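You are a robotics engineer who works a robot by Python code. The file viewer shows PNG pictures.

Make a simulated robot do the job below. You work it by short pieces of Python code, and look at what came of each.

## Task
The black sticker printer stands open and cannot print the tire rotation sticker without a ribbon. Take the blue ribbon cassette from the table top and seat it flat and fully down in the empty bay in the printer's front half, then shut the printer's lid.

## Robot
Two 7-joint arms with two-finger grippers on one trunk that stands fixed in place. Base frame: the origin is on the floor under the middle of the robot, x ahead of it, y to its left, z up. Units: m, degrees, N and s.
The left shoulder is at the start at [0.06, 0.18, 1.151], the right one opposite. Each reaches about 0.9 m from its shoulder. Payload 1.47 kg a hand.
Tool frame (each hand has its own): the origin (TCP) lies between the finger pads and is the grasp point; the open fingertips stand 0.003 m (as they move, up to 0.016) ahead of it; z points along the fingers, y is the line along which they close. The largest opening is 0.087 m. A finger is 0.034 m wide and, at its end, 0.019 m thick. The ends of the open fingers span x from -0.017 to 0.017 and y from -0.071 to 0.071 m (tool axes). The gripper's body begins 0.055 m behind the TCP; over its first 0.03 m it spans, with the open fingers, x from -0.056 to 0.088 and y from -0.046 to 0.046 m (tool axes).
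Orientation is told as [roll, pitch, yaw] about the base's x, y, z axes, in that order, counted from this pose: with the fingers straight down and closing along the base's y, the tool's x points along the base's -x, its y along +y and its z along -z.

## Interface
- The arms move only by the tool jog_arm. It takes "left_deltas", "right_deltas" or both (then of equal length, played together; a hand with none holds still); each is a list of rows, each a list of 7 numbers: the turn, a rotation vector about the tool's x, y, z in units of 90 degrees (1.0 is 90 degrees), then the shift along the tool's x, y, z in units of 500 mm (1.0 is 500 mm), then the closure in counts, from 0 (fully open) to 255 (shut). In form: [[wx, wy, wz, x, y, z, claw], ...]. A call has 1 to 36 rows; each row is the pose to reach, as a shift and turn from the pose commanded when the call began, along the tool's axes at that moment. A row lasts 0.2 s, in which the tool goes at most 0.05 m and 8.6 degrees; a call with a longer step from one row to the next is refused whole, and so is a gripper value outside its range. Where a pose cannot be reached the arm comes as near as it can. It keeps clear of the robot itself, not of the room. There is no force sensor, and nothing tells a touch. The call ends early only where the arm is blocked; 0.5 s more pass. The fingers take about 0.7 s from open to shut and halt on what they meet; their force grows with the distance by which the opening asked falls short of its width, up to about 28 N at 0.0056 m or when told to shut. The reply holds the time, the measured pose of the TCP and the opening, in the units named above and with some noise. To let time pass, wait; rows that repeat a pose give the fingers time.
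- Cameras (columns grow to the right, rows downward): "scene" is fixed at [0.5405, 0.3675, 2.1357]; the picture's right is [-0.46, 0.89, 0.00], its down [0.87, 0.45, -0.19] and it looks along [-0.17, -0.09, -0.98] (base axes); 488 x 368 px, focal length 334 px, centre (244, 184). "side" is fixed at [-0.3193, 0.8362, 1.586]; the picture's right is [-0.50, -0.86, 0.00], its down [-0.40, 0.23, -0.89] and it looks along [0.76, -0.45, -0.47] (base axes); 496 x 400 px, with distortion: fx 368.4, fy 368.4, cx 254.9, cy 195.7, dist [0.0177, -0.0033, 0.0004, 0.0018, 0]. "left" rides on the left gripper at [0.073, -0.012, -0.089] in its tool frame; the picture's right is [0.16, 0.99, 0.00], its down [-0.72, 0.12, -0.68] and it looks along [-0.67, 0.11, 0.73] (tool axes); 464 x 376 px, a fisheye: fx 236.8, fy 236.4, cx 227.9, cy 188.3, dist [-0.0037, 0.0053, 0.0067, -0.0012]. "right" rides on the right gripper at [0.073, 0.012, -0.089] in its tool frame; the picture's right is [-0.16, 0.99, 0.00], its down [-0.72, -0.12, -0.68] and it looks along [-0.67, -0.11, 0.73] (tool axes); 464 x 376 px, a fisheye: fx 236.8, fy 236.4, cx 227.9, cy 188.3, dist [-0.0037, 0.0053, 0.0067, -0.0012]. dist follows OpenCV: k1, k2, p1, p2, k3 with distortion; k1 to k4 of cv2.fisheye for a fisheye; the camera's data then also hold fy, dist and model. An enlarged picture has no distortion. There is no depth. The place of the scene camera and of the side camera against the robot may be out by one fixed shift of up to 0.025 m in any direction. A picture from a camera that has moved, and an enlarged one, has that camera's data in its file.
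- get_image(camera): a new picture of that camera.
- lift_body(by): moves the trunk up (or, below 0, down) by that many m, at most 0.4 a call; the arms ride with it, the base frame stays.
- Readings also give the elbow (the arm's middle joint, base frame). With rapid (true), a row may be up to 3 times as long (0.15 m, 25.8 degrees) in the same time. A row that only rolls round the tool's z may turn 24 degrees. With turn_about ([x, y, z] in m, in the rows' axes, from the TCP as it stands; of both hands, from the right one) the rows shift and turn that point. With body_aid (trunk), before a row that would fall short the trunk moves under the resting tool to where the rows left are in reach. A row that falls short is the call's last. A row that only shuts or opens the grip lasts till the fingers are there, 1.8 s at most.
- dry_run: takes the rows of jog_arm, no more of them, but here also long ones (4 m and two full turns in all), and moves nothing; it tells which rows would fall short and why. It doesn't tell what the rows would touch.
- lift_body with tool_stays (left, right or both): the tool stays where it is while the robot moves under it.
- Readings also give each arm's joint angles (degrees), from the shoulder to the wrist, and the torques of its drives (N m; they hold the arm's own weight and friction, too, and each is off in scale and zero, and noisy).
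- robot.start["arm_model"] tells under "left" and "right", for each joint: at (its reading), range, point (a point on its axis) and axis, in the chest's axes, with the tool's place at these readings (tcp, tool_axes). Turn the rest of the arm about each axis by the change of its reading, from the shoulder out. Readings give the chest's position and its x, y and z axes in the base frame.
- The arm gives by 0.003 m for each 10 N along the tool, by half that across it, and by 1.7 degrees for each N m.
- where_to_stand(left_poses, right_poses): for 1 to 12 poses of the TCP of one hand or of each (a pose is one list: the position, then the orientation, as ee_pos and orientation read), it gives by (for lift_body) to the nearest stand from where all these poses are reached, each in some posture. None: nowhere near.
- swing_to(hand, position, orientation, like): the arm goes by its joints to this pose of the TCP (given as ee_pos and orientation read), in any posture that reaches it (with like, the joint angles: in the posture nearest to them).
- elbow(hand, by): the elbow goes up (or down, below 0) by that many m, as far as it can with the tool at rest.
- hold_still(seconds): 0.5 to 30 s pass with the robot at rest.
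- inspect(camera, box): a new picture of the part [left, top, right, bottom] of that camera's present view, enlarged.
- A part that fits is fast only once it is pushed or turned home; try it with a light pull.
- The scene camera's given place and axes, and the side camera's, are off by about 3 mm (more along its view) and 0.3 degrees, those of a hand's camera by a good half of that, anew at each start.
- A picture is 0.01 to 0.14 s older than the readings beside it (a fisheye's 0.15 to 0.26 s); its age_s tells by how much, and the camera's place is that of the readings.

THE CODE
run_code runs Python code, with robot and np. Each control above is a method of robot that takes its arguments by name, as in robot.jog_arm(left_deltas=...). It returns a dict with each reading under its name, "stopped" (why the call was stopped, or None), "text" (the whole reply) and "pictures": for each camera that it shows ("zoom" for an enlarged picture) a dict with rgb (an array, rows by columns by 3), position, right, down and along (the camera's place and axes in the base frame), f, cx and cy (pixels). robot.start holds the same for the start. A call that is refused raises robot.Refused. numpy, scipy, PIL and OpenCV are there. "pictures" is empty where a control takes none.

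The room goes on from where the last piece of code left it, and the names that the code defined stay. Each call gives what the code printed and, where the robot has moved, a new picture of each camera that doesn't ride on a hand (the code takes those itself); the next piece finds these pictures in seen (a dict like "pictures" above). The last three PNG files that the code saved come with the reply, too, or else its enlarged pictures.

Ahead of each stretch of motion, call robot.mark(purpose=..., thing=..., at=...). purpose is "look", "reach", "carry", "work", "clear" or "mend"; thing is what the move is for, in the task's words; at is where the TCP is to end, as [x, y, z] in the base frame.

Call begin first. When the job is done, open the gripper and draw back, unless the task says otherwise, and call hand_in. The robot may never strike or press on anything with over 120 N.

Request:
begin()

```text
The code runs in /workdir/runs/start0.
clock: 0.0
left_ee_pos: [0.3529, 0.4165, 1.4076]
left_orientation: [0.0, 0.1, 0.0]
left_gripper_width: 0.087
left_joint angles: [18.1, -7.1, 4.0, 79.5, -19.4, 101.8, -19.0]
left_joint torques: [-2.67, -11.03, 3.29, -5.33, -0.05, -0.11, -0.11]
left_elbow: [0.0529, 0.3003, 1.498]
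right_ee_pos: [0.3183, 0.0369, 1.4809]
right_orientation: [0.0, 0.0, 0.0]
right_gripper_width: 0.0867
right_joint angles: [-49.7, 15.6, 8.6, 68.0, -13.8, 113.3, 54.7]
right_joint torques: [-3.82, -8.72, 1.4, -6.06, 0.0, -0.01, 0.02]
right_elbow: [0.1415, -0.1958, 1.5064]
trunk travel left (down, up): [-0.15, 0.08]
chest position: [0.03, -0.0001, 1.1512]
chest axes: [[1.0, 0.0, 0.0], [0.0, 1.0, 0.0], [0.0, 0.0, 1.0]]
at 0 s; pictures: scene, side
```

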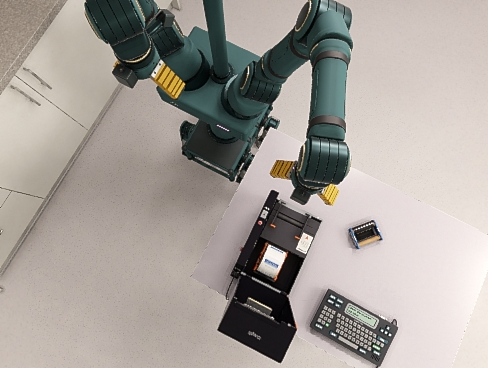

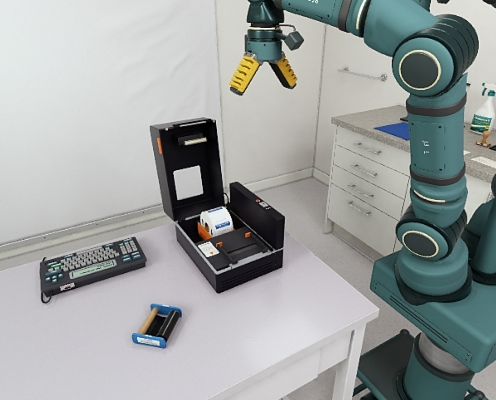

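```python
from PIL import Image
import cv2, json
def save(p,name):
    Image.fromarray(np.asarray(p['rgb']).astype(np.uint8)).save(name)
print(robot.start.keys())
for k,v in robot.start['pictures'].items():
    print(k,{a:b for a,b in v.items() if a!='rgb'})
print(robot.start['arm_model'])
z1=robot.inspect(camera='scene',box=[210,180,340,368])['pictures']['zoom'];save(z1,'a.png')
z2=robot.inspect(camera='scene',box=[335,205,395,265])['pictures']['zoom'];save(z2,'b.png')
z3=robot.inspect(camera='side',box=[120,290,200,360])['pictures']['zoom'];save(z3,'c.png')
for z in (z1,z2,z3): print(z['rgb'].shape,{a:b for a,b in z.items() if a!='rgb'})
```

```text
dict_keys(['stopped', 'text', 'clock', 'left_ee_pos', 'left_orientation', 'left_gripper_width', 'left_joint angles', 'left_joint torques', 'left_elbow', 'right_ee_pos', 'right_orientation', 'right_gripper_width', 'right_joint angles', 'right_joint torques', 'right_elbow', 'trunk travel left (down, up)', 'chest position', 'chest axes', 'pictures', 'arm_model'])
scene {'position': array([0.5405, 0.3675, 2.1357]), 'right': array([-0.462 ,  0.8869,  0.    ]), 'down': array([ 0.8703,  0.4534, -0.1921]), 'along': array([-0.1704, -0.0888, -0.9814]), 'f': 334.2, 'cx': 244.0, 'cy': 184.0, 'age_s': 0.088}
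right {'position': array([0.248 , 0.0474, 1.5708]), 'right': array([1.581e-01, 9.874e-01, 2.000e-04]), 'down': array([ 0.725 , -0.1162,  0.679 ]), 'along': array([ 0.6704, -0.1072, -0.7342]), 'f': 236.8, 'cx': 227.9, 'cy': 188.3, 'fy': 236.4, 'dist': array([-0.0037,  0.0053,  0.0067, -0.0012]), 'model': 'fisheye', 'age_s': 0.213}
left {'position': array([0.281 , 0.4056, 1.4971]), 'right': array([-1.565e-01,  9.876e-01, -7.000e-04]), 'down': array([0.7237, 0.1151, 0.6805]), 'along': array([ 0.6722,  0.106 , -0.7328]), 'f': 236.8, 'cx': 227.9, 'cy': 188.3, 'fy': 236.4, 'dist': array([-0.0037,  0.0053,  0.0067, -0.0012]), 'model': 'fisheye', 'age_s': 0.231}
side {'position': array([-0.3193,  0.8362,  1.586 ]), 'right': array([-0.5046, -0.8633,  0.    ]), 'down': array([-0.4017,  0.2348, -0.8851]), 'along': array([ 0.7642, -0.4467, -0.4653]), 'f': 368.4, 'cx': 254.9, 'cy': 195.7, 'fy': 368.4, 'dist': array([ 0.0177, -0.0033,  0.0004,  0.0018,  0.    ]), 'model': 'radial', 'age_s': 0.104}
{'left': {'at': [18.07, -7.09, 4.04, 79.48, -19.36, 101.85, -19.01], 'range': [[-129.0, 129.0], [-84.0, 118.0], [-147.0, 147.0], [2.0, 147.0], [-164.0, 164.0], [-115.0, 115.0], [-172.0, 172.0]], 'point': [[0.03, 0.1229, -0.1556], [0.03, 0.1797, 0.0], [0.0172, 0.2129, 0.1032], [0.0234, 0.3005, 0.3454], [0.112, 0.3442, 0.4021], [0.3234, 0.417, 0.449], [0.3234, 0.417, 0.379]], 'axis': [[0.0, 0.3429, 0.9394], [-0.3102, 0.893, -0.326], [0.1173, -0.3043, -0.9453], [-0.243, 0.9142, -0.3244], [-0.9254, -0.3188, -0.2052], [-0.3257, 0.9455, 0.0001], [0.0001, 0.0, 1.0]], 'slides': [False, False, False, False, False, False, False], 'tcp': [0.3234, 0.417, 0.2566], 'tool_axes': [[-1.0, 0.0, 0.0001], [0.0, 1.0, 0.0], [-0.0001, 0.0, -1.0]]}, 'right': {'at': [-49.65, 15.58, 8.63, 67.98, -13.84, 113.32, 54.68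], 'range': [[-129.0, 129.0], [-84.0, 118.0], [-147.0, 147.0], [2.0, 147.0], [-164.0, 164.0], [-115.0, 115.0], [-172.0, 172.0]], 'point': [[0.03, -0.1229, -0.1556], [0.03, -0.1797, 0.0], [0.049, -0.1948, 0.1065], [0.1121, -0.1975, 0.3562], [0.1682, -0.1339, 0.4322], [0.2895, 0.0373, 0.5227], [0.2895, 0.0373, 0.4527]], 'axis': [[0.0, 0.3429, -0.9394], [-0.7622, 0.6082, 0.222], [0.1739, -0.1381, 0.9751], [-0.8471, 0.484, 0.2196], [0.5308, 0.7493, 0.396], [-0.816, 0.578, 0.0], [0.0001, 0.0001, -1.0]], 'slides': [False, False, False, False, False, False, False], 'tcp': [0.2895, 0.0373, 0.3303], 'tool_axes': [[-1.0, -0.0001, -0.0001], [-0.0001, 1.0, 0.0001], [0.0001, 0.0001, -1.0]]}}
(368, 488, 3) {'position': array([0.5405, 0.3675, 2.1357]), 'right': array([-0.462 ,  0.8869,  0.    ]), 'down': array([ 0.8703,  0.4534, -0.1921]), 'along': array([-0.1704, -0.0888, -0.9814]), 'f': 654.1, 'cx': 183.3, 'cy': 7.8, 'age_s': 0.088}
(368, 488, 3) {'position': array([0.5405, 0.3675, 2.1357]), 'right': array([-0.462 ,  0.8869,  0.    ]), 'down': array([ 0.8703,  0.4534, -0.1921]), 'along': array([-0.1704, -0.0888, -0.9814]), 'f': 2049.6, 'cx': -498.1, 'cy': -128.8, 'age_s': 0.088}
(394, 496, 3) {'position': array([-0.3193,  0.8362,  1.586 ]), 'right': array([-0.5046, -0.8633,  0.    ]), 'down': array([-0.4017,  0.2348, -0.8851]), 'along': array([ 0.7642, -0.4467, -0.4653]), 'f': 2084.9, 'cx': 784.2, 'cy': -532.2, 'age_s': 0.104}
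at 0 s; pictures: a.png, b.png, c.png
```

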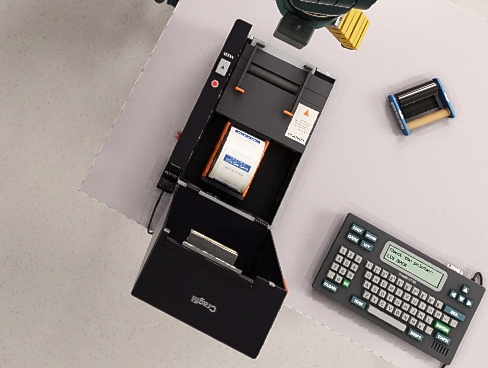

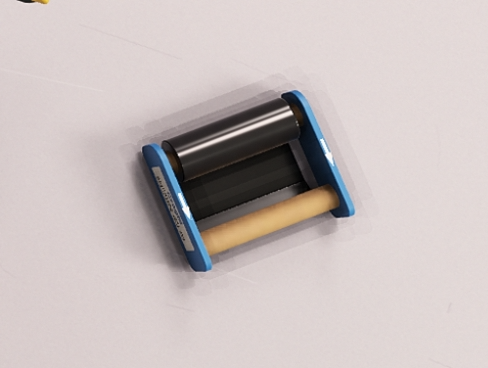

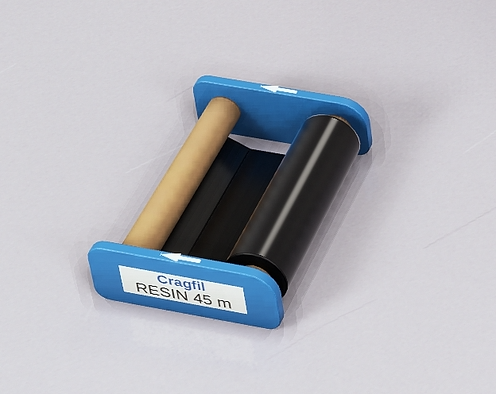

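```python
zs={}
def insp(cam,box,name,scale=2):
    z=robot.inspect(camera=cam,box=box)['pictures']['zoom']
    zs[name]=z
    im=Image.fromarray(np.asarray(z['rgb']).astype(np.uint8))
    im=im.resize((im.width*scale,im.height*scale),Image.LANCZOS); im.save(name+'.png')
    return z
insp('scene',[245,185,335,265],'sc_bay')
insp('side',[180,210,295,300],'si_bay')
insp('side',[135,110,295,300],'si_all');
```

```text
at 0 s; pictures: sc_bay.png, si_bay.png, si_all.png
```

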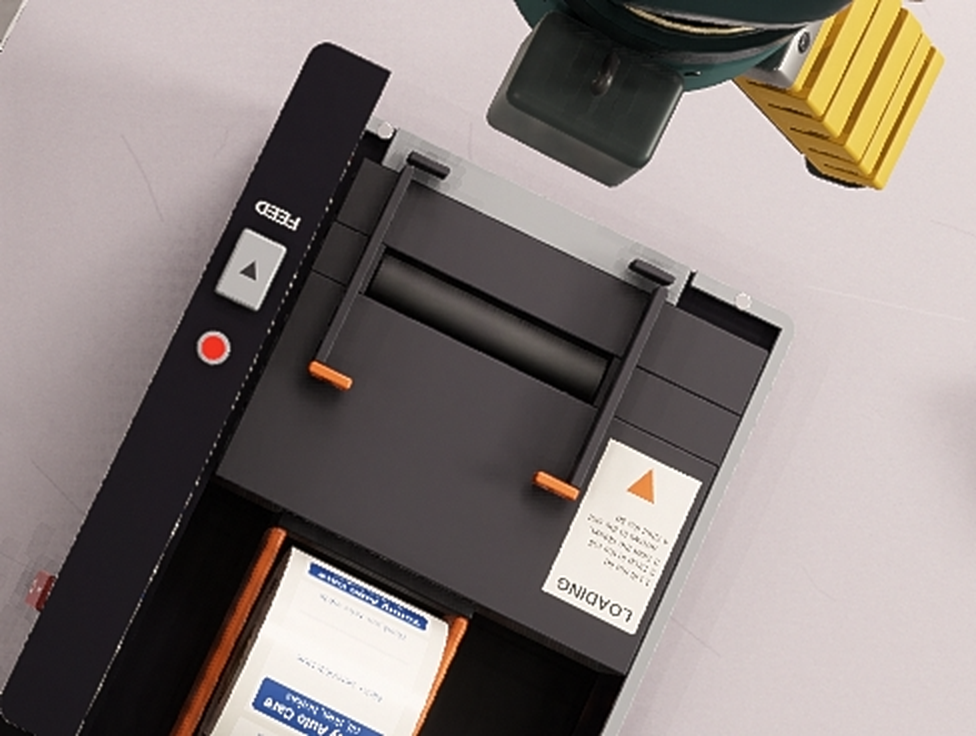

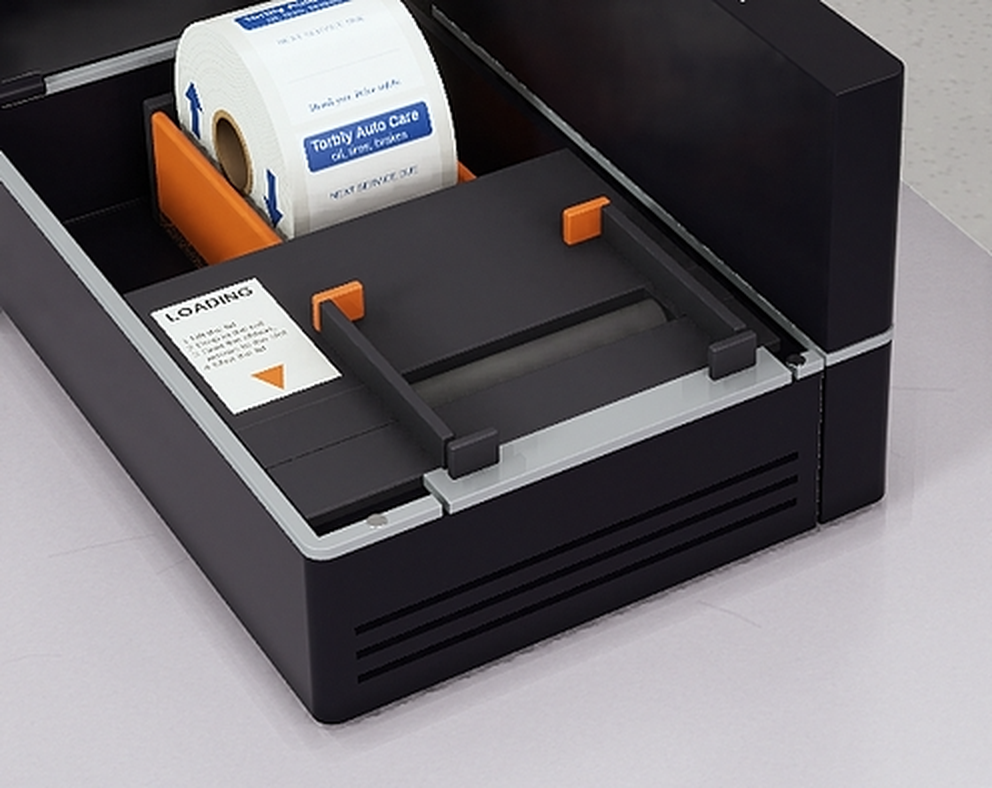

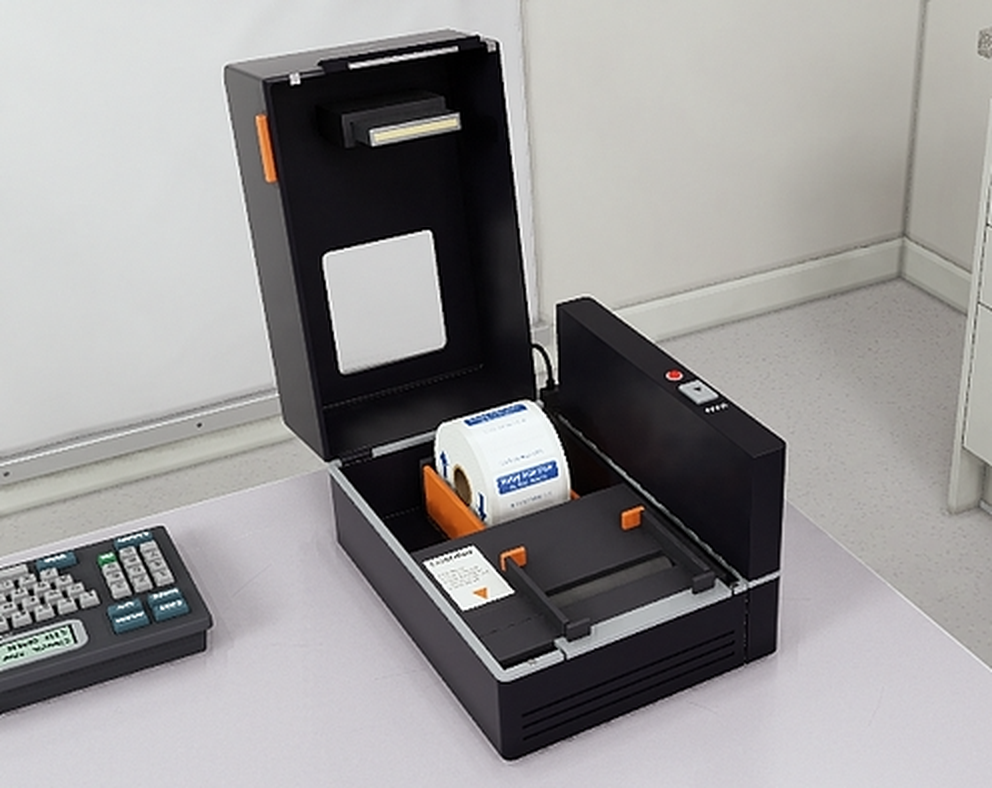

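```python
z=insp('side',[194,238,224,262],'si_label')
z=insp('scene',[292,228,316,258],'sc_label')
Image.open('sc_label.png').rotate(180+23).save('sc_label.png')
pl=robot.get_image(camera='left')['pictures']['left']
Image.fromarray(pl['rgb']).resize((928,752),Image.LANCZOS).save('l.png')
```

```text
at 0 s; pictures: si_label.png, sc_label.png, l.png
```

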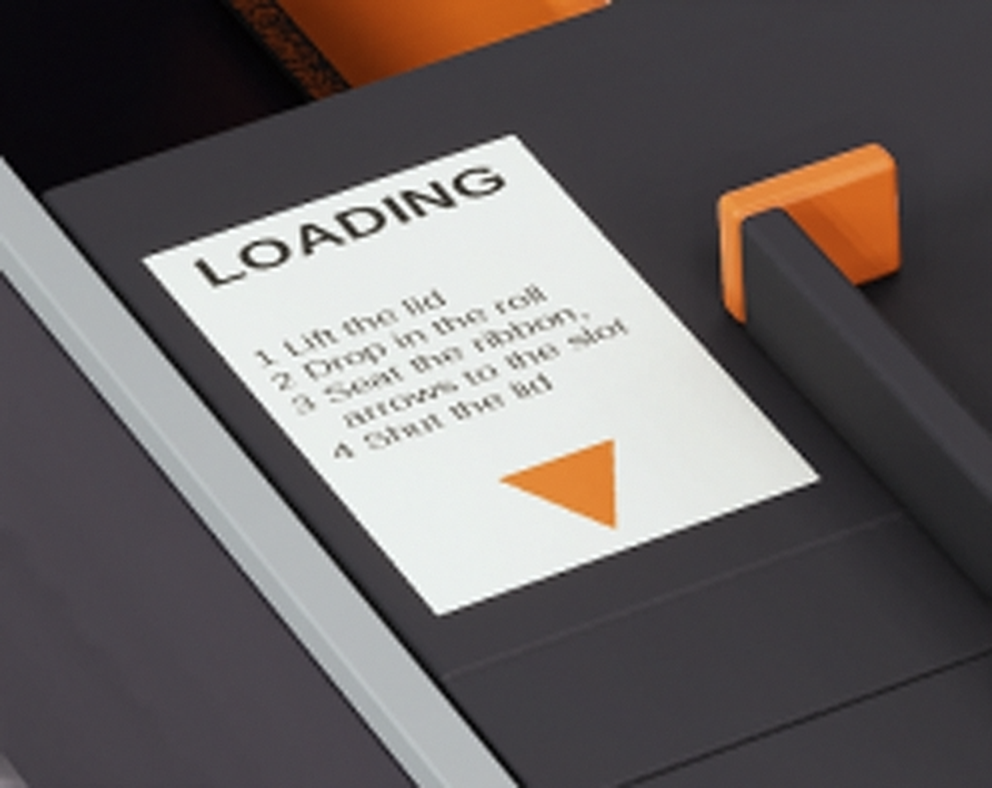

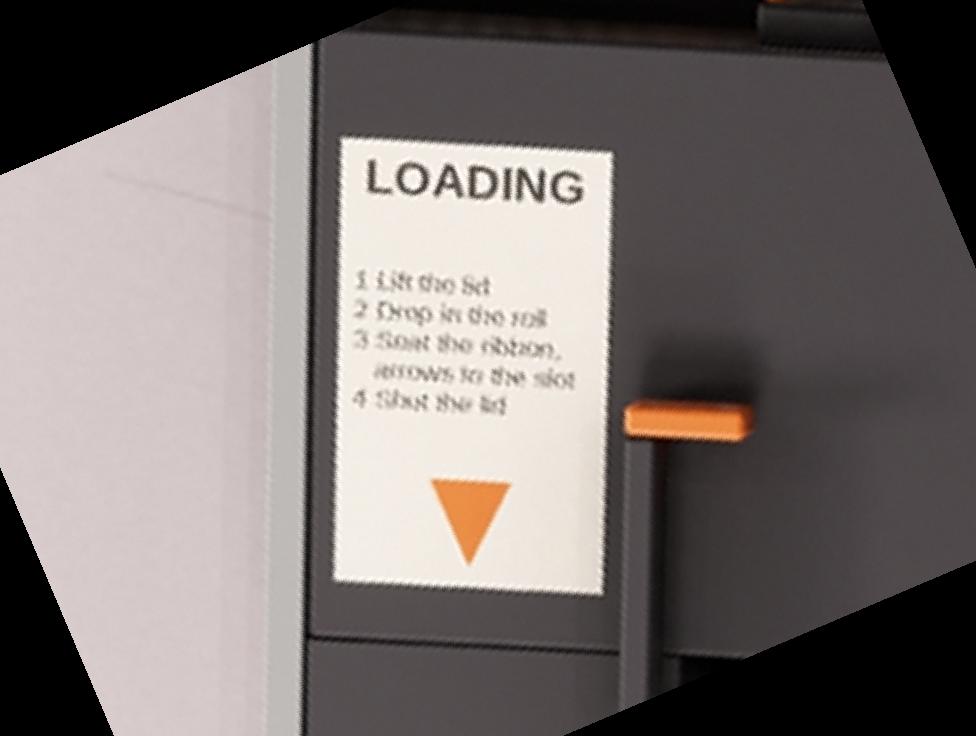

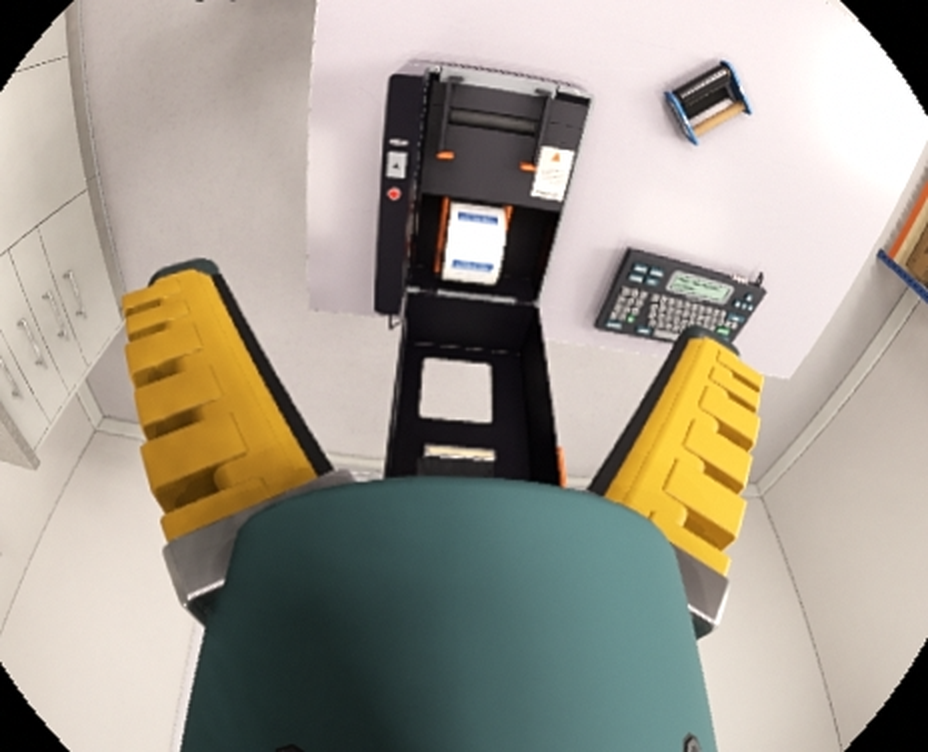

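```python
z=insp('left',[200,20,300,105],'l_bay')
z=insp('left',[322,20,388,80],'l_cas')
pr=robot.get_image(camera='right')['pictures']['right']
Image.fromarray(pr['rgb']).resize((928,752),Image.LANCZOS).save('r.png')
for n in ('l_bay','l_cas'): print({a:b for a,b in zs[n].items() if a!='rgb'},zs[n]['rgb'].shape)
```

```text
{'position': array([0.281 , 0.4056, 1.4971]), 'right': array([-1.565e-01,  9.876e-01, -7.000e-04]), 'down': array([0.7237, 0.1151, 0.6805]), 'along': array([ 0.6722,  0.106 , -0.7328]), 'f': 878.0, 'cx': 126.1, 'cy': 788.0, 'age_s': 0.231} (464, 464, 3)
{'position': array([0.281 , 0.4056, 1.4971]), 'right': array([-1.565e-01,  9.876e-01, -7.000e-04]), 'down': array([0.7237, 0.1151, 0.6805]), 'along': array([ 0.6722,  0.106 , -0.7328]), 'f': 824.3, 'cx': -374.9, 'cy': 889.4, 'age_s': 0.231} (464, 464, 3)
at 0 s; pictures: l_bay.png, l_cas.png, r.png
```

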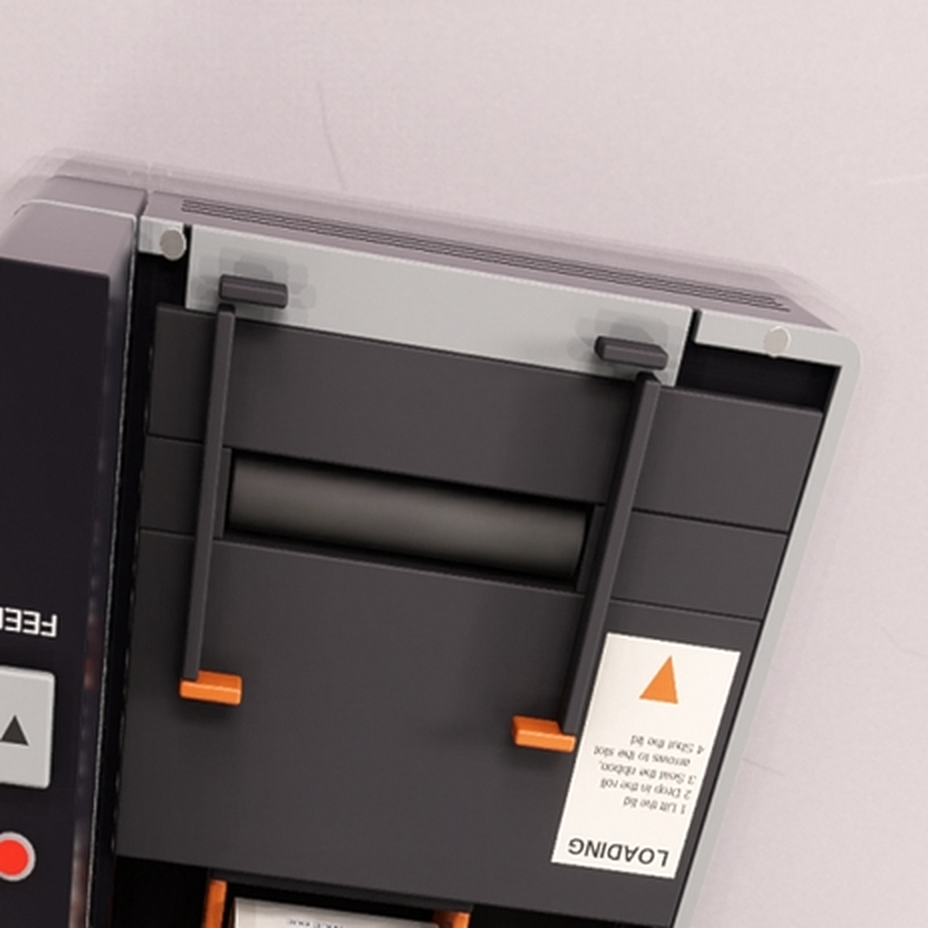

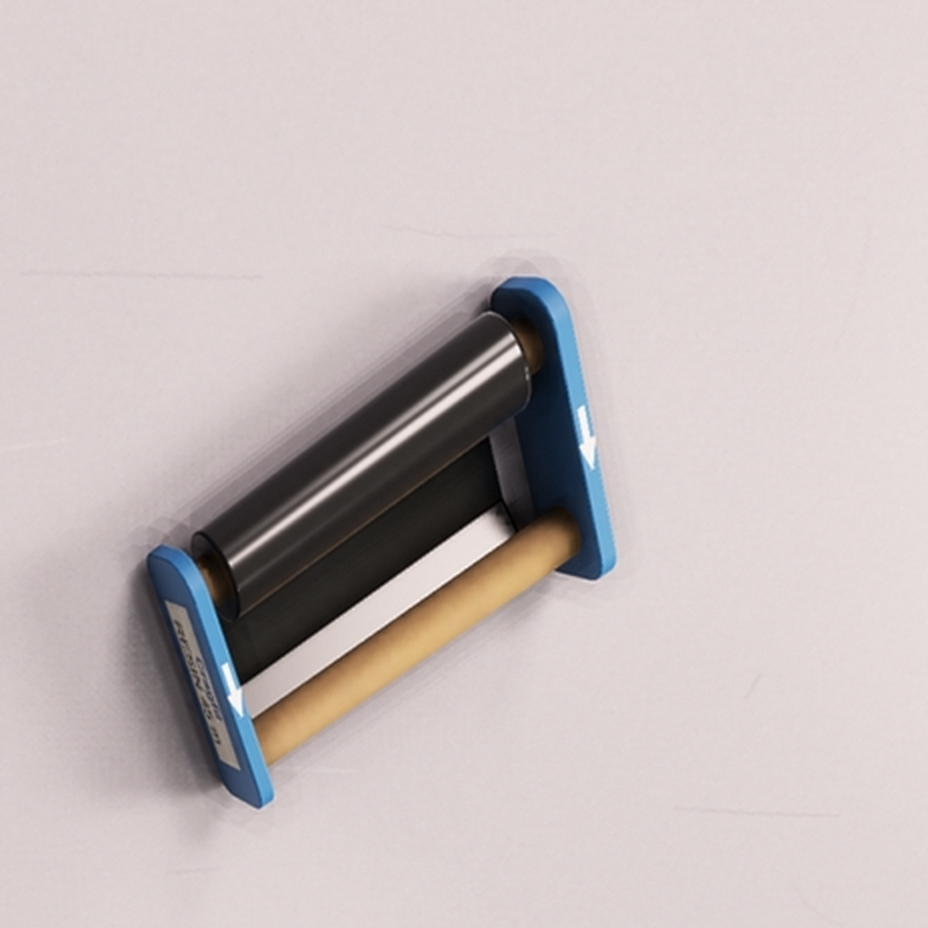

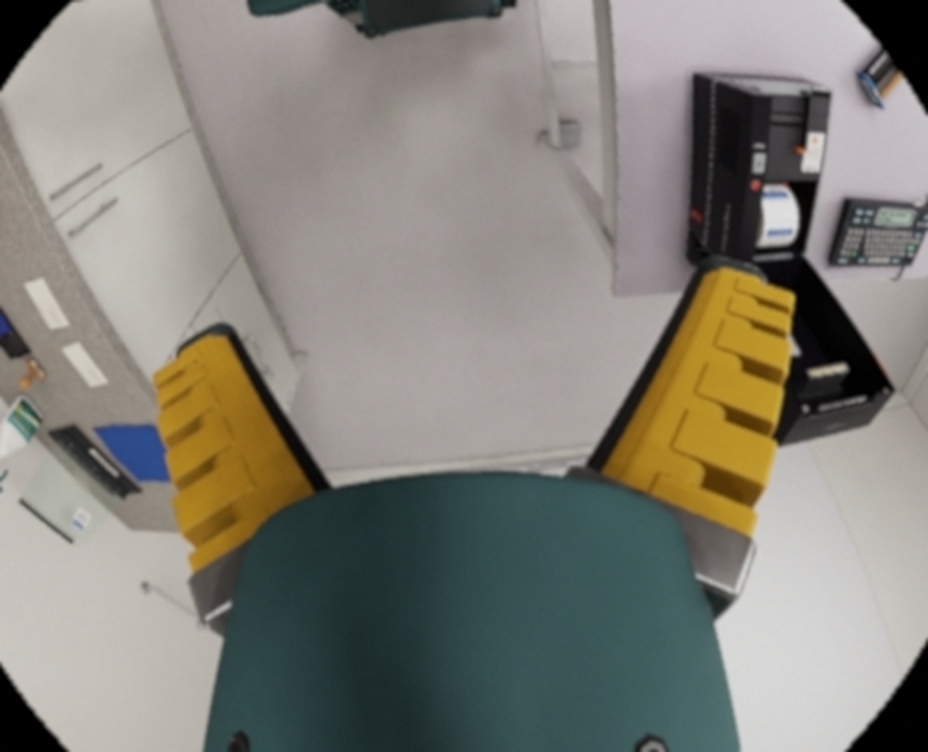

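```python
z=insp('right',[345,30,425,110],'r_bay')
z=insp('scene',[340,212,390,256],'sc_cas')
z=insp('side',[126,298,188,354],'si_cas')
for n in ('r_bay','sc_cas','si_cas','sc_bay','si_bay','si_label'): print(n,{a:b for a,b in zs[n].items() if a in('f','cx','cy')},zs[n]['rgb'].shape)
```

```text
r_bay {'f': 565.8, 'cx': -318.7, 'cy': 653.2} (464, 464, 3)
sc_cas {'f': 2794.9, 'cx': -768.0, 'cy': -234.2} (368, 488, 3)
si_cas {'f': 2609.2, 'cx': 940.5, 'cy': -722.9} (394, 496, 3)
sc_bay {'f': 1537.2, 'cx': 32.4, 'cy': -4.6} (368, 488, 3)
si_bay {'f': 1589.2, 'cx': 322.9, 'cy': -58.3} (394, 496, 3)
si_label {'f': 5656.0, 'cx': 952.5, 'cy': -636.0} (394, 496, 3)
at 0 s; pictures: r_bay.png, sc_cas.png, si_cas.png
```

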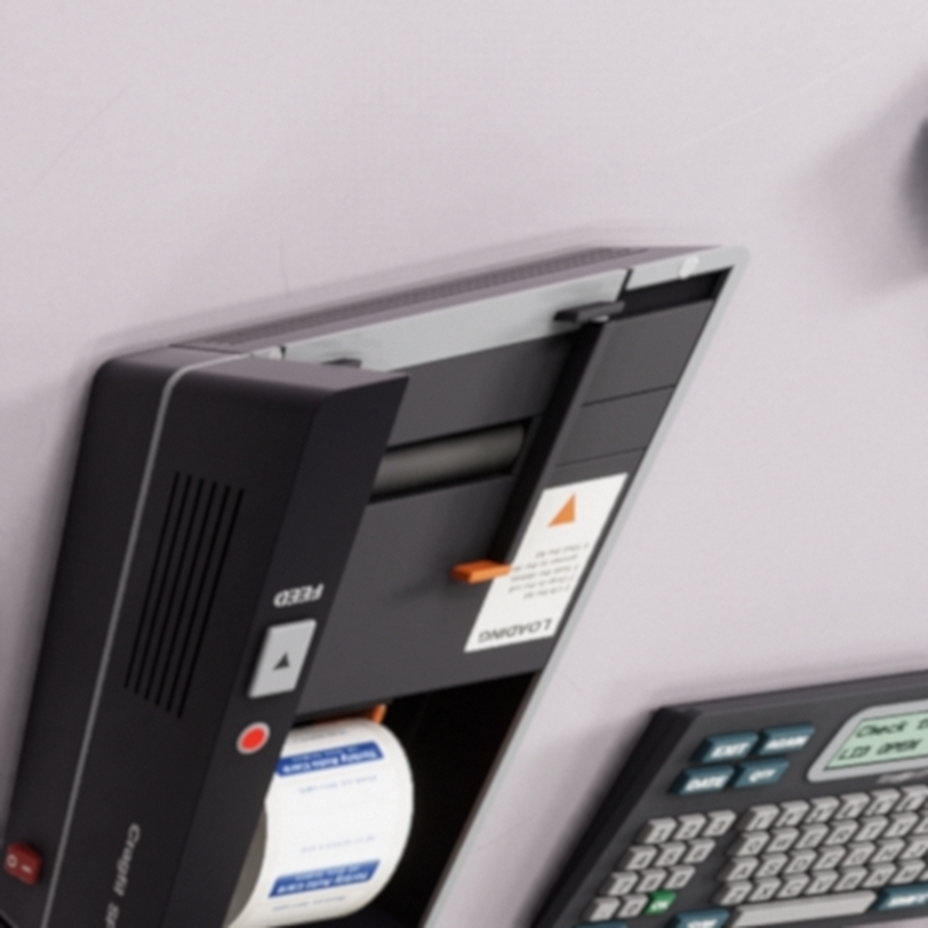

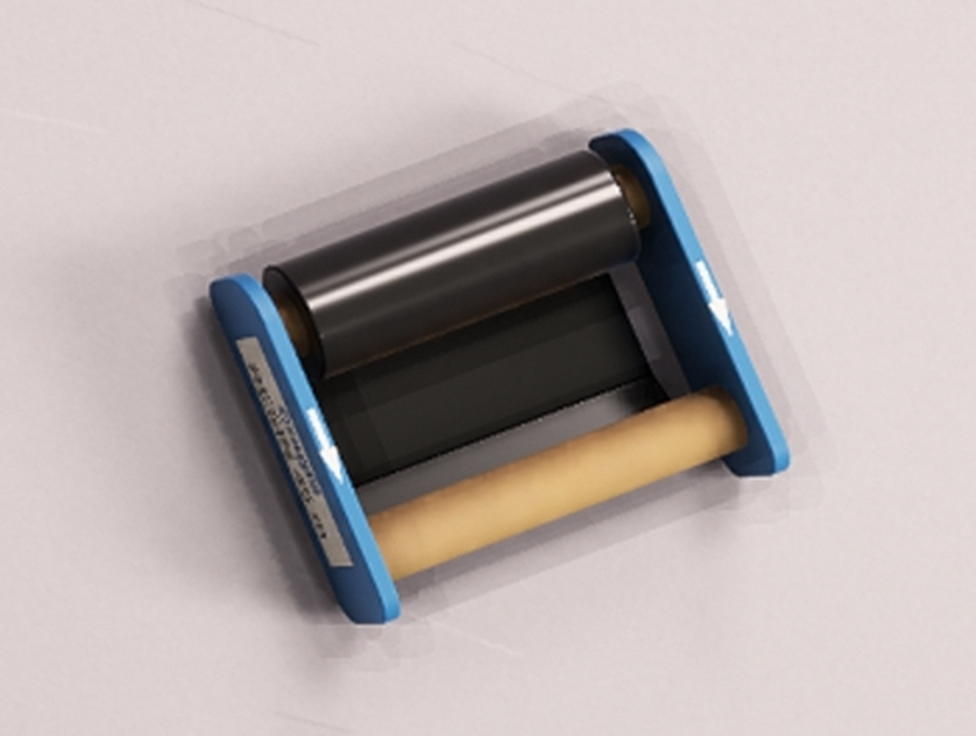

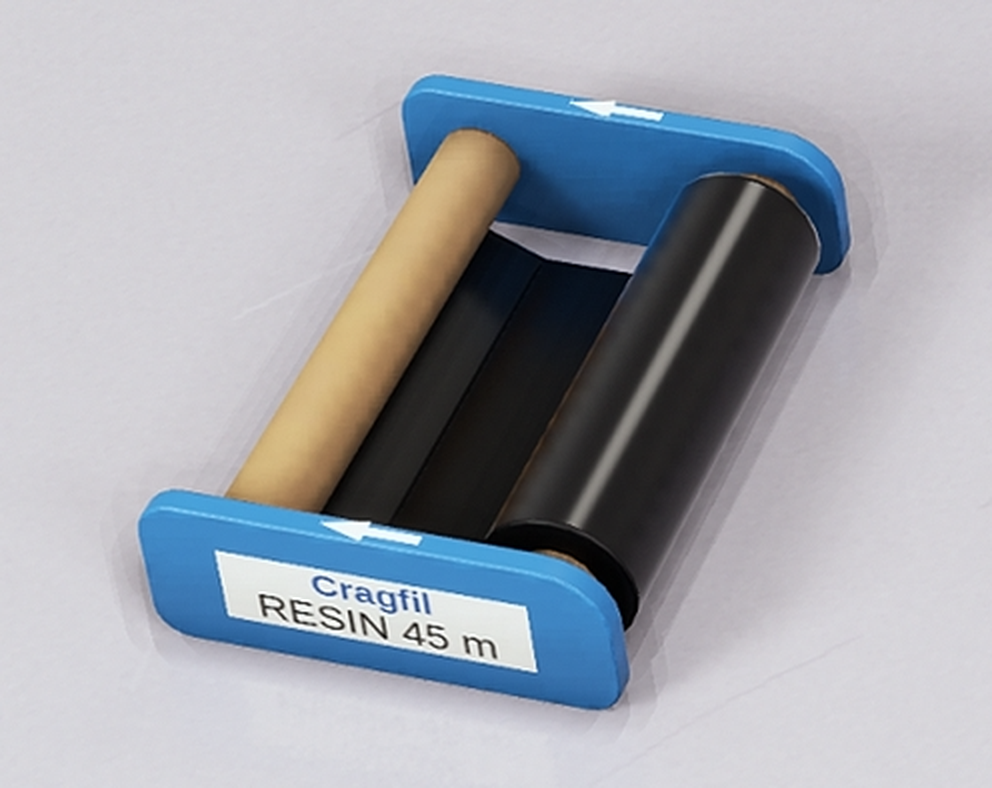

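```python
from scipy.optimize import least_squares
from scipy.spatial.transform import Rotation as Rot
np.set_printoptions(precision=4,suppress=True,linewidth=160)
obs={
'A':{'l_bay':(741,653),'sc_bay':(702,479),'si_label':(437,615),'r_bay':(628,473)},
'B':{'l_bay':(607,632),'sc_bay':(611,438),'si_label':(821,479),'r_bay':(541,490)},
'C':{'l_bay':(552,861),'sc_bay':(542,589),'si_label':(514,134),'r_bay':(465,651)},
'D':{'l_bay':(673,878),'sc_bay':(634,634),'si_label':(141,258),'r_bay':(552,636)},
'tri':{'l_bay':(671,655),'sc_bay':(651,468),'si_label':(616,530),'r_bay':(574,493)},
'magP':{'l_bay':(777,342),'sc_bay':(743,301),'si_bay':(377,520),'r_bay':(689,266)},
'magM':{'l_bay':(172,243),'sc_bay':(385,130),'si_bay':(796,360)},
'lamp':{'l_bay':(11,857),'sc_bay':(213,347),'si_all':(674,375),'r_bay':(253,738)},
'feed':{'l_bay':(14,733),'sc_bay':(249,270),'si_all':(699,390),'r_bay':(283,661)},
'tipP':{'l_cas':(591,470),'sc_cas':(731,335),'si_cas':(321,524)},
'tailP':{'l_cas':(582,407),'sc_cas':(700,262),'si_cas':(421,540)},
'tipM':{'l_cas':(241,718),'sc_cas':(342,483),'si_cas':(569,103)},
'tailM':{'l_cas':(226,663),'sc_cas':(312,409),'si_cas':(662,117)},
}
def camof(n): return n.split('_')[0]
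corr={}
def cam(n,c=None):
    z=zs[n]; c=corr if c is None else c
    R=np.array([z['right'],z['down'],z['along']]).T
    u,s,vt=np.linalg.svd(R); R=u@vt
    p=np.array(z['position'],float)
    k=camof(n)
    if k in c:
        p=p+c[k][:3]; R=Rot.from_rotvec(c[k][3:]).as_matrix()@R
    return p,R,z['f'],z['cx'],z['cy']
def proj(n,X,c=None,s=2):
    p,R,f,cx,cy=cam(n,c); q=(np.asarray(X)-p)@R
    return np.stack([(f*q[...,0]/q[...,2]+cx)*s,(f*q[...,1]/q[...,2]+cy)*s],-1)-0.5
def ray(n,uv,c=None,s=2):
    p,R,f,cx,cy=cam(n,c); d=R@np.array([((uv[0]+.5)/s-cx)/f,((uv[1]+.5)/s-cy)/f,1]); return p,d/np.linalg.norm(d)
def tri(o,c=None):
    A=np.zeros((3,3));b=np.zeros(3)
    for n,uv in o.items():
        p,d=ray(n,uv,c); M=np.eye(3)-np.outer(d,d); A+=M;b+=M@p
    return np.linalg.solve(A,b)
def onz(n,uv,z,c=None):
    p,d=ray(n,uv,c); return p+d*(z-p[2])/d[2]
def BA(obs,keys):
    names=list(obs); X0=np.array([tri(obs[n],{}) for n in names])
    def unpack(x):
        c={k:x[6*i:6*i+6].copy() for i,k in enumerate(keys)}
        sh=x[6*len(keys):6*len(keys)+3]
        for k in ('sc','si'): c[k][:3]+=sh
        return c,sh,x[6*len(keys)+3:].reshape(-1,3)
    def res(x):
        c,sh,X=unpack(x); r=[]
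        for n,P in zip(names,X):
            for v,uv in obs[n].items(): r+=list((proj(v,P,c)-uv)/1.5)
        for i,k in enumerate(keys):
            sp,sr=(0.003,0.3) if k in('sc','si') else (0.0018,0.2)
            r+=list(x[6*i:6*i+3]/sp)+list(x[6*i+3:6*i+6]/np.radians(sr))
        r+=list(sh/0.015)
        return np.array(r)
    s=least_squares(res,np.r_[np.zeros(6*len(keys)+3),X0.ravel()],x_scale=0.001)
    c,sh,X=unpack(s.x)
    cov=np.linalg.inv(s.jac.T@s.jac); sd=np.sqrt(np.diag(cov))[6*len(keys)+3:].reshape(-1,3)
    print('cost',s.cost,'shift',sh)
    for k in c: print(k,c[k][:3],np.degrees(c[k][3:]))
    for n,P,e in zip(names,X,sd): print(n,P,e,[np.round(proj(v,P,c)-uv,1).tolist() for v,uv in obs[n].items()])
    return c,dict(zip(names,X))
corr,P=BA(obs,['sc','si','l','r'])
```

```text
cost 19.023241527831576 shift [-0.0037  0.0027 -0.0127]
sc [-0.0039  0.0029 -0.0136] [-0.0923 -0.0776  0.0592]
si [-0.0035  0.0027 -0.0123] [-0.0363  0.1686 -0.2571]
l [-0.0003  0.0008  0.0004] [ 0.0283 -0.0327  0.061 ]
r [ 0.0003 -0.0008 -0.0002] [-0.0096 -0.0375 -0.0039]
A [0.3961 0.5555 0.9915] [0.002  0.0023 0.003 ] [[-0.2, -0.4], [-0.4, 2.8], [0.6, 0.2], [1.6, 0.0]]
B [0.3964 0.5199 0.992 ] [0.002  0.0022 0.003 ] [[3.5, -1.0], [1.9, -1.4], [-0.1, -0.8], [-5.2, 0.6]]
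C [0.457  0.5209 0.9913] [0.0022 0.0022 0.0031] [[-0.9, 0.3], [0.5, -0.5], [-0.1, 0.1], [0.4, 0.2]]
D [0.4564 0.5569 0.9912] [0.0022 0.0023 0.0031] [[-0.2, 1.0], [-0.8, 0.0], [0.1, 0.2], [1.0, -0.6]]
tri [0.4    0.5374 0.9909] [0.002  0.0022 0.003 ] [[-1.3, 0.9], [0.5, 0.0], [0.1, 0.2], [1.0, -0.5]]
magP [0.3298 0.5406 0.9915] [0.0019 0.0022 0.0029] [[-0.2, 0.0], [-1.0, -0.1], [0.0, 0.6], [1.1, 0.5]]
magM [0.3338 0.3961 0.9912] [0.0019 0.0019 0.003 ] [[0.3, -0.0], [-0.3, 0.3], [0.4, -0.1]]
lamp [0.4432 0.3755 1.0853] [0.0019 0.0018 0.0026] [[-0.2, 0.4], [-0.2, -0.2], [-0.4, 0.6], [0.2, -0.4]]
feed [0.4147 0.3746 1.0882] [0.0019 0.0018 0.0025] [[-0.2, -0.3], [0.2, -0.2], [-1.7, -0.6], [-0.4, 0.0]]
tipP [0.268  0.7581 0.9508] [0.0021 0.0029 0.0032] [[0.5, 0.0], [-0.3, 0.2], [0.1, 0.1]]
tailP [0.2571 0.7463 0.9514] [0.0021 0.0029 0.0031] [[-0.6, -0.0], [0.2, -0.6], [-0.4, -0.1]]
tipM [0.3332 0.699  0.9507] [0.0021 0.0027 0.0032] [[0.2, -0.9], [-0.2, 0.7], [0.1, -0.2]]
tailM [0.322  0.6872 0.9512] [0.0021 0.0027 0.0031] [[-0.7, 0.1], [0.1, -0.7], [-0.6, -0.1]]
at 0 s; pictures: none, as the robot has not moved
```

```python
del obs['B']['r_bay']
import io,contextlib
with contextlib.redirect_stdout(io.StringIO()): corr,P=BA(obs,['sc','si','l','r'])
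z=insp('side',[208,226,276,276],'si_bay2')
z=insp('scene',[262,198,316,246],'sc_bay2')
z=insp('left',[212,32,282,92],'l_bay2')
print(P)
```

```text
{'A': array([0.396 , 0.5555, 0.9913]), 'B': array([0.3971, 0.5194, 0.991 ]), 'C': array([0.457 , 0.5209, 0.9911]), 'D': array([0.4564, 0.5569, 0.991 ]), 'tri': array([0.3998, 0.5373, 0.9907]), 'magP': array([0.3297, 0.5405, 0.9915]), 'magM': array([0.3337, 0.3959, 0.9909]), 'lamp': array([0.443 , 0.3754, 1.0855]), 'feed': array([0.4146, 0.3745, 1.0884]), 'tipP': array([0.268 , 0.7582, 0.9503]), 'tailP': array([0.257 , 0.7464, 0.9509]), 'tipM': array([0.3332, 0.699 , 0.9503]), 'tailM': array([0.322 , 0.6872, 0.9507])}
at 0 s; pictures: si_bay2.png, sc_bay2.png, l_bay2.png
```

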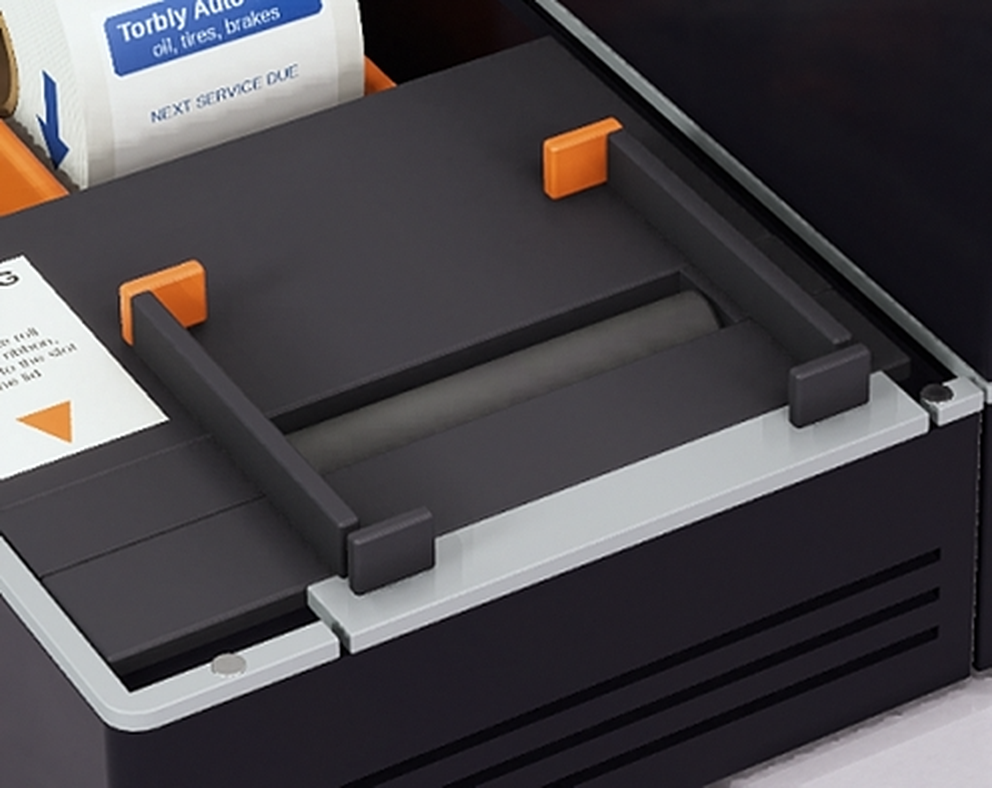

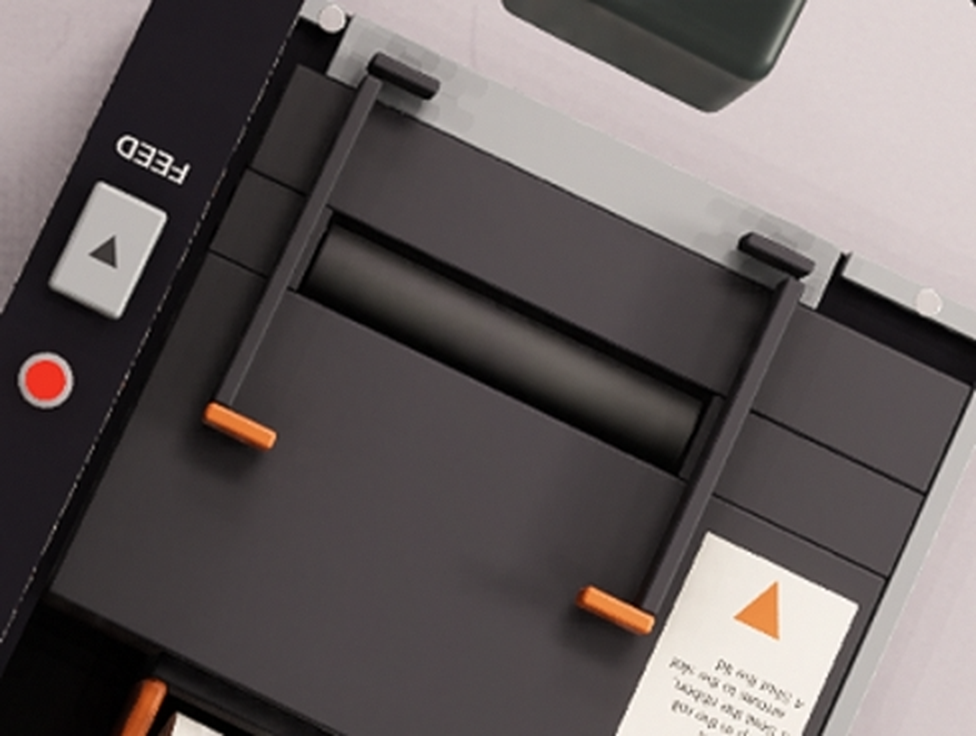

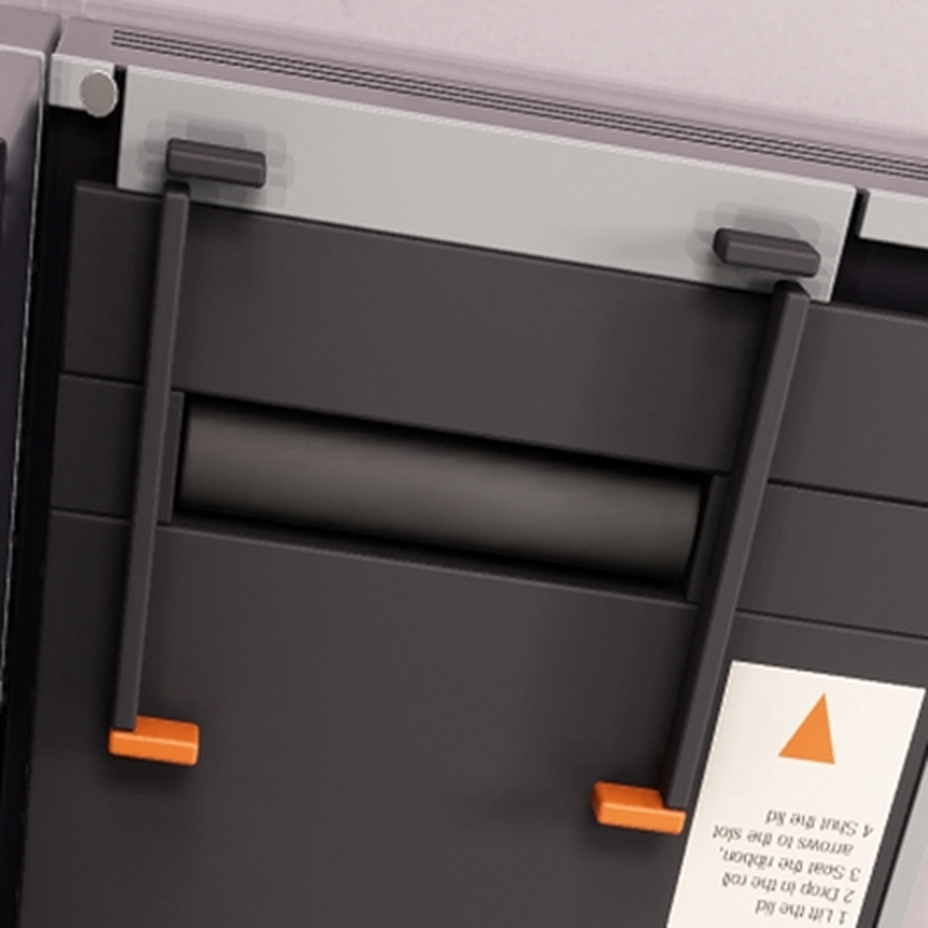

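```python
o2={'oM':{'l_bay2':(154,747),'sc_bay2':(240,429),'si_bay2':(583,130)},
'oP':{'l_bay2':(640,817),'sc_bay2':(617,614),'si_bay2':(162,273)},
'dM':{'l_bay2':(215,170),'sc_bay2':(404,78),'si_bay2':(829,358)},
'dP':{'l_bay2':(772,258),'sc_bay2':(778,257),'si_bay2':(391,522)}}
S={}
for k,o in o2.items():
    S[k]=tri(o);print(k,S[k],[np.round(proj(v,S[k])-uv,1).tolist() for v,uv in o.items()])
bc=np.mean(list(S.values()),0)
ux=(S['oM']+S['oP']-S['dM']-S['dP'])/2; vy=(S['oP']+S['dP']-S['oM']-S['dM'])/2
print(bc,ux,vy,np.degrees(np.arctan2(ux[1],ux[0])),np.degrees(np.arctan2(vy[1],vy[0]))-90)
from PIL import ImageDraw
def ortho(n,c,e1,e2,w,h,ppm=7,grid=10,gain=1.0):
    # plan view: columns along e1, rows along -e2 ; mm
    a=(np.arange(int(w*ppm))+.5)/ppm-w/2; b=h/2-(np.arange(int(h*ppm))+.5)/ppm
    A,B=np.meshgrid(a,b); X=np.asarray(c)+A[...,None]*np.asarray(e1)/1000+B[...,None]*np.asarray(e2)/1000
    uv=proj(n,X,s=1).astype(np.float32)
    im=cv2.remap(np.asarray(zs[n]['rgb']).astype(np.uint8),uv[...,0],uv[...,1],cv2.INTER_CUBIC)
    im=(255*(im/255.)**(1/gain)).astype(np.uint8)
    im=Image.fromarray(im); d=ImageDraw.Draw(im,'RGBA')
    for g in range(-int(w/2//grid)*grid,int(w/2)+1,grid):
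        x=(g+w/2)*ppm; d.line([(x,0),(x,h*ppm)],fill=(0,255,0,70)); d.text((x+2,2),str(g),fill=(255,0,0,255))
    for g in range(-int(h/2//grid)*grid,int(h/2)+1,grid):
        y=(h/2-g)*ppm; d.line([(0,y),(w*ppm,y)],fill=(0,255,0,70)); d.text((2,y+2),str(g),fill=(255,0,0,255))
    return im
def dirs(deg):
    a=np.radians(deg); return np.array([np.cos(a),np.sin(a),0]),np.array([-np.sin(a),np.cos(a),0])
e1,e2=dirs(1.5)
ortho('l_bay2',bc,e1,e2,120,130,gain=1.6).save('o1.png')
ortho('sc_bay2',bc,e1,e2,120,130,gain=1.6).save('o2.png')
cc=np.mean([P[k] for k in('tipP','tipM','tailP','tailM')],0);print(cc)
u,v=dirs(47.75)
ortho('l_cas',cc,u,v,120,130).save('o3.png')
```

```text
oM [0.4252 0.4181 1.0026] [[-1.0, 3.2], [0.5, -2.5], [-1.2, 1.2]]
oP [0.4231 0.5079 1.0028] [[-0.9, 3.8], [0.3, -2.8], [-0.9, 1.4]]
dM [0.3398 0.4157 1.0021] [[-0.3, 3.6], [0.4, -1.9], [-0.3, 0.8]]
dP [0.3373 0.5057 1.0024] [[-2.3, 4.6], [1.3, -2.5], [-0.8, 1.1]]
[0.3813 0.4618 1.0025] [0.0856 0.0023 0.0004] [-0.0024  0.0899  0.0002] 1.5140151011520482 1.5163660724236934
[0.295  0.7227 0.9506]
at 0 s; pictures: o1.png, o2.png, o3.png
```

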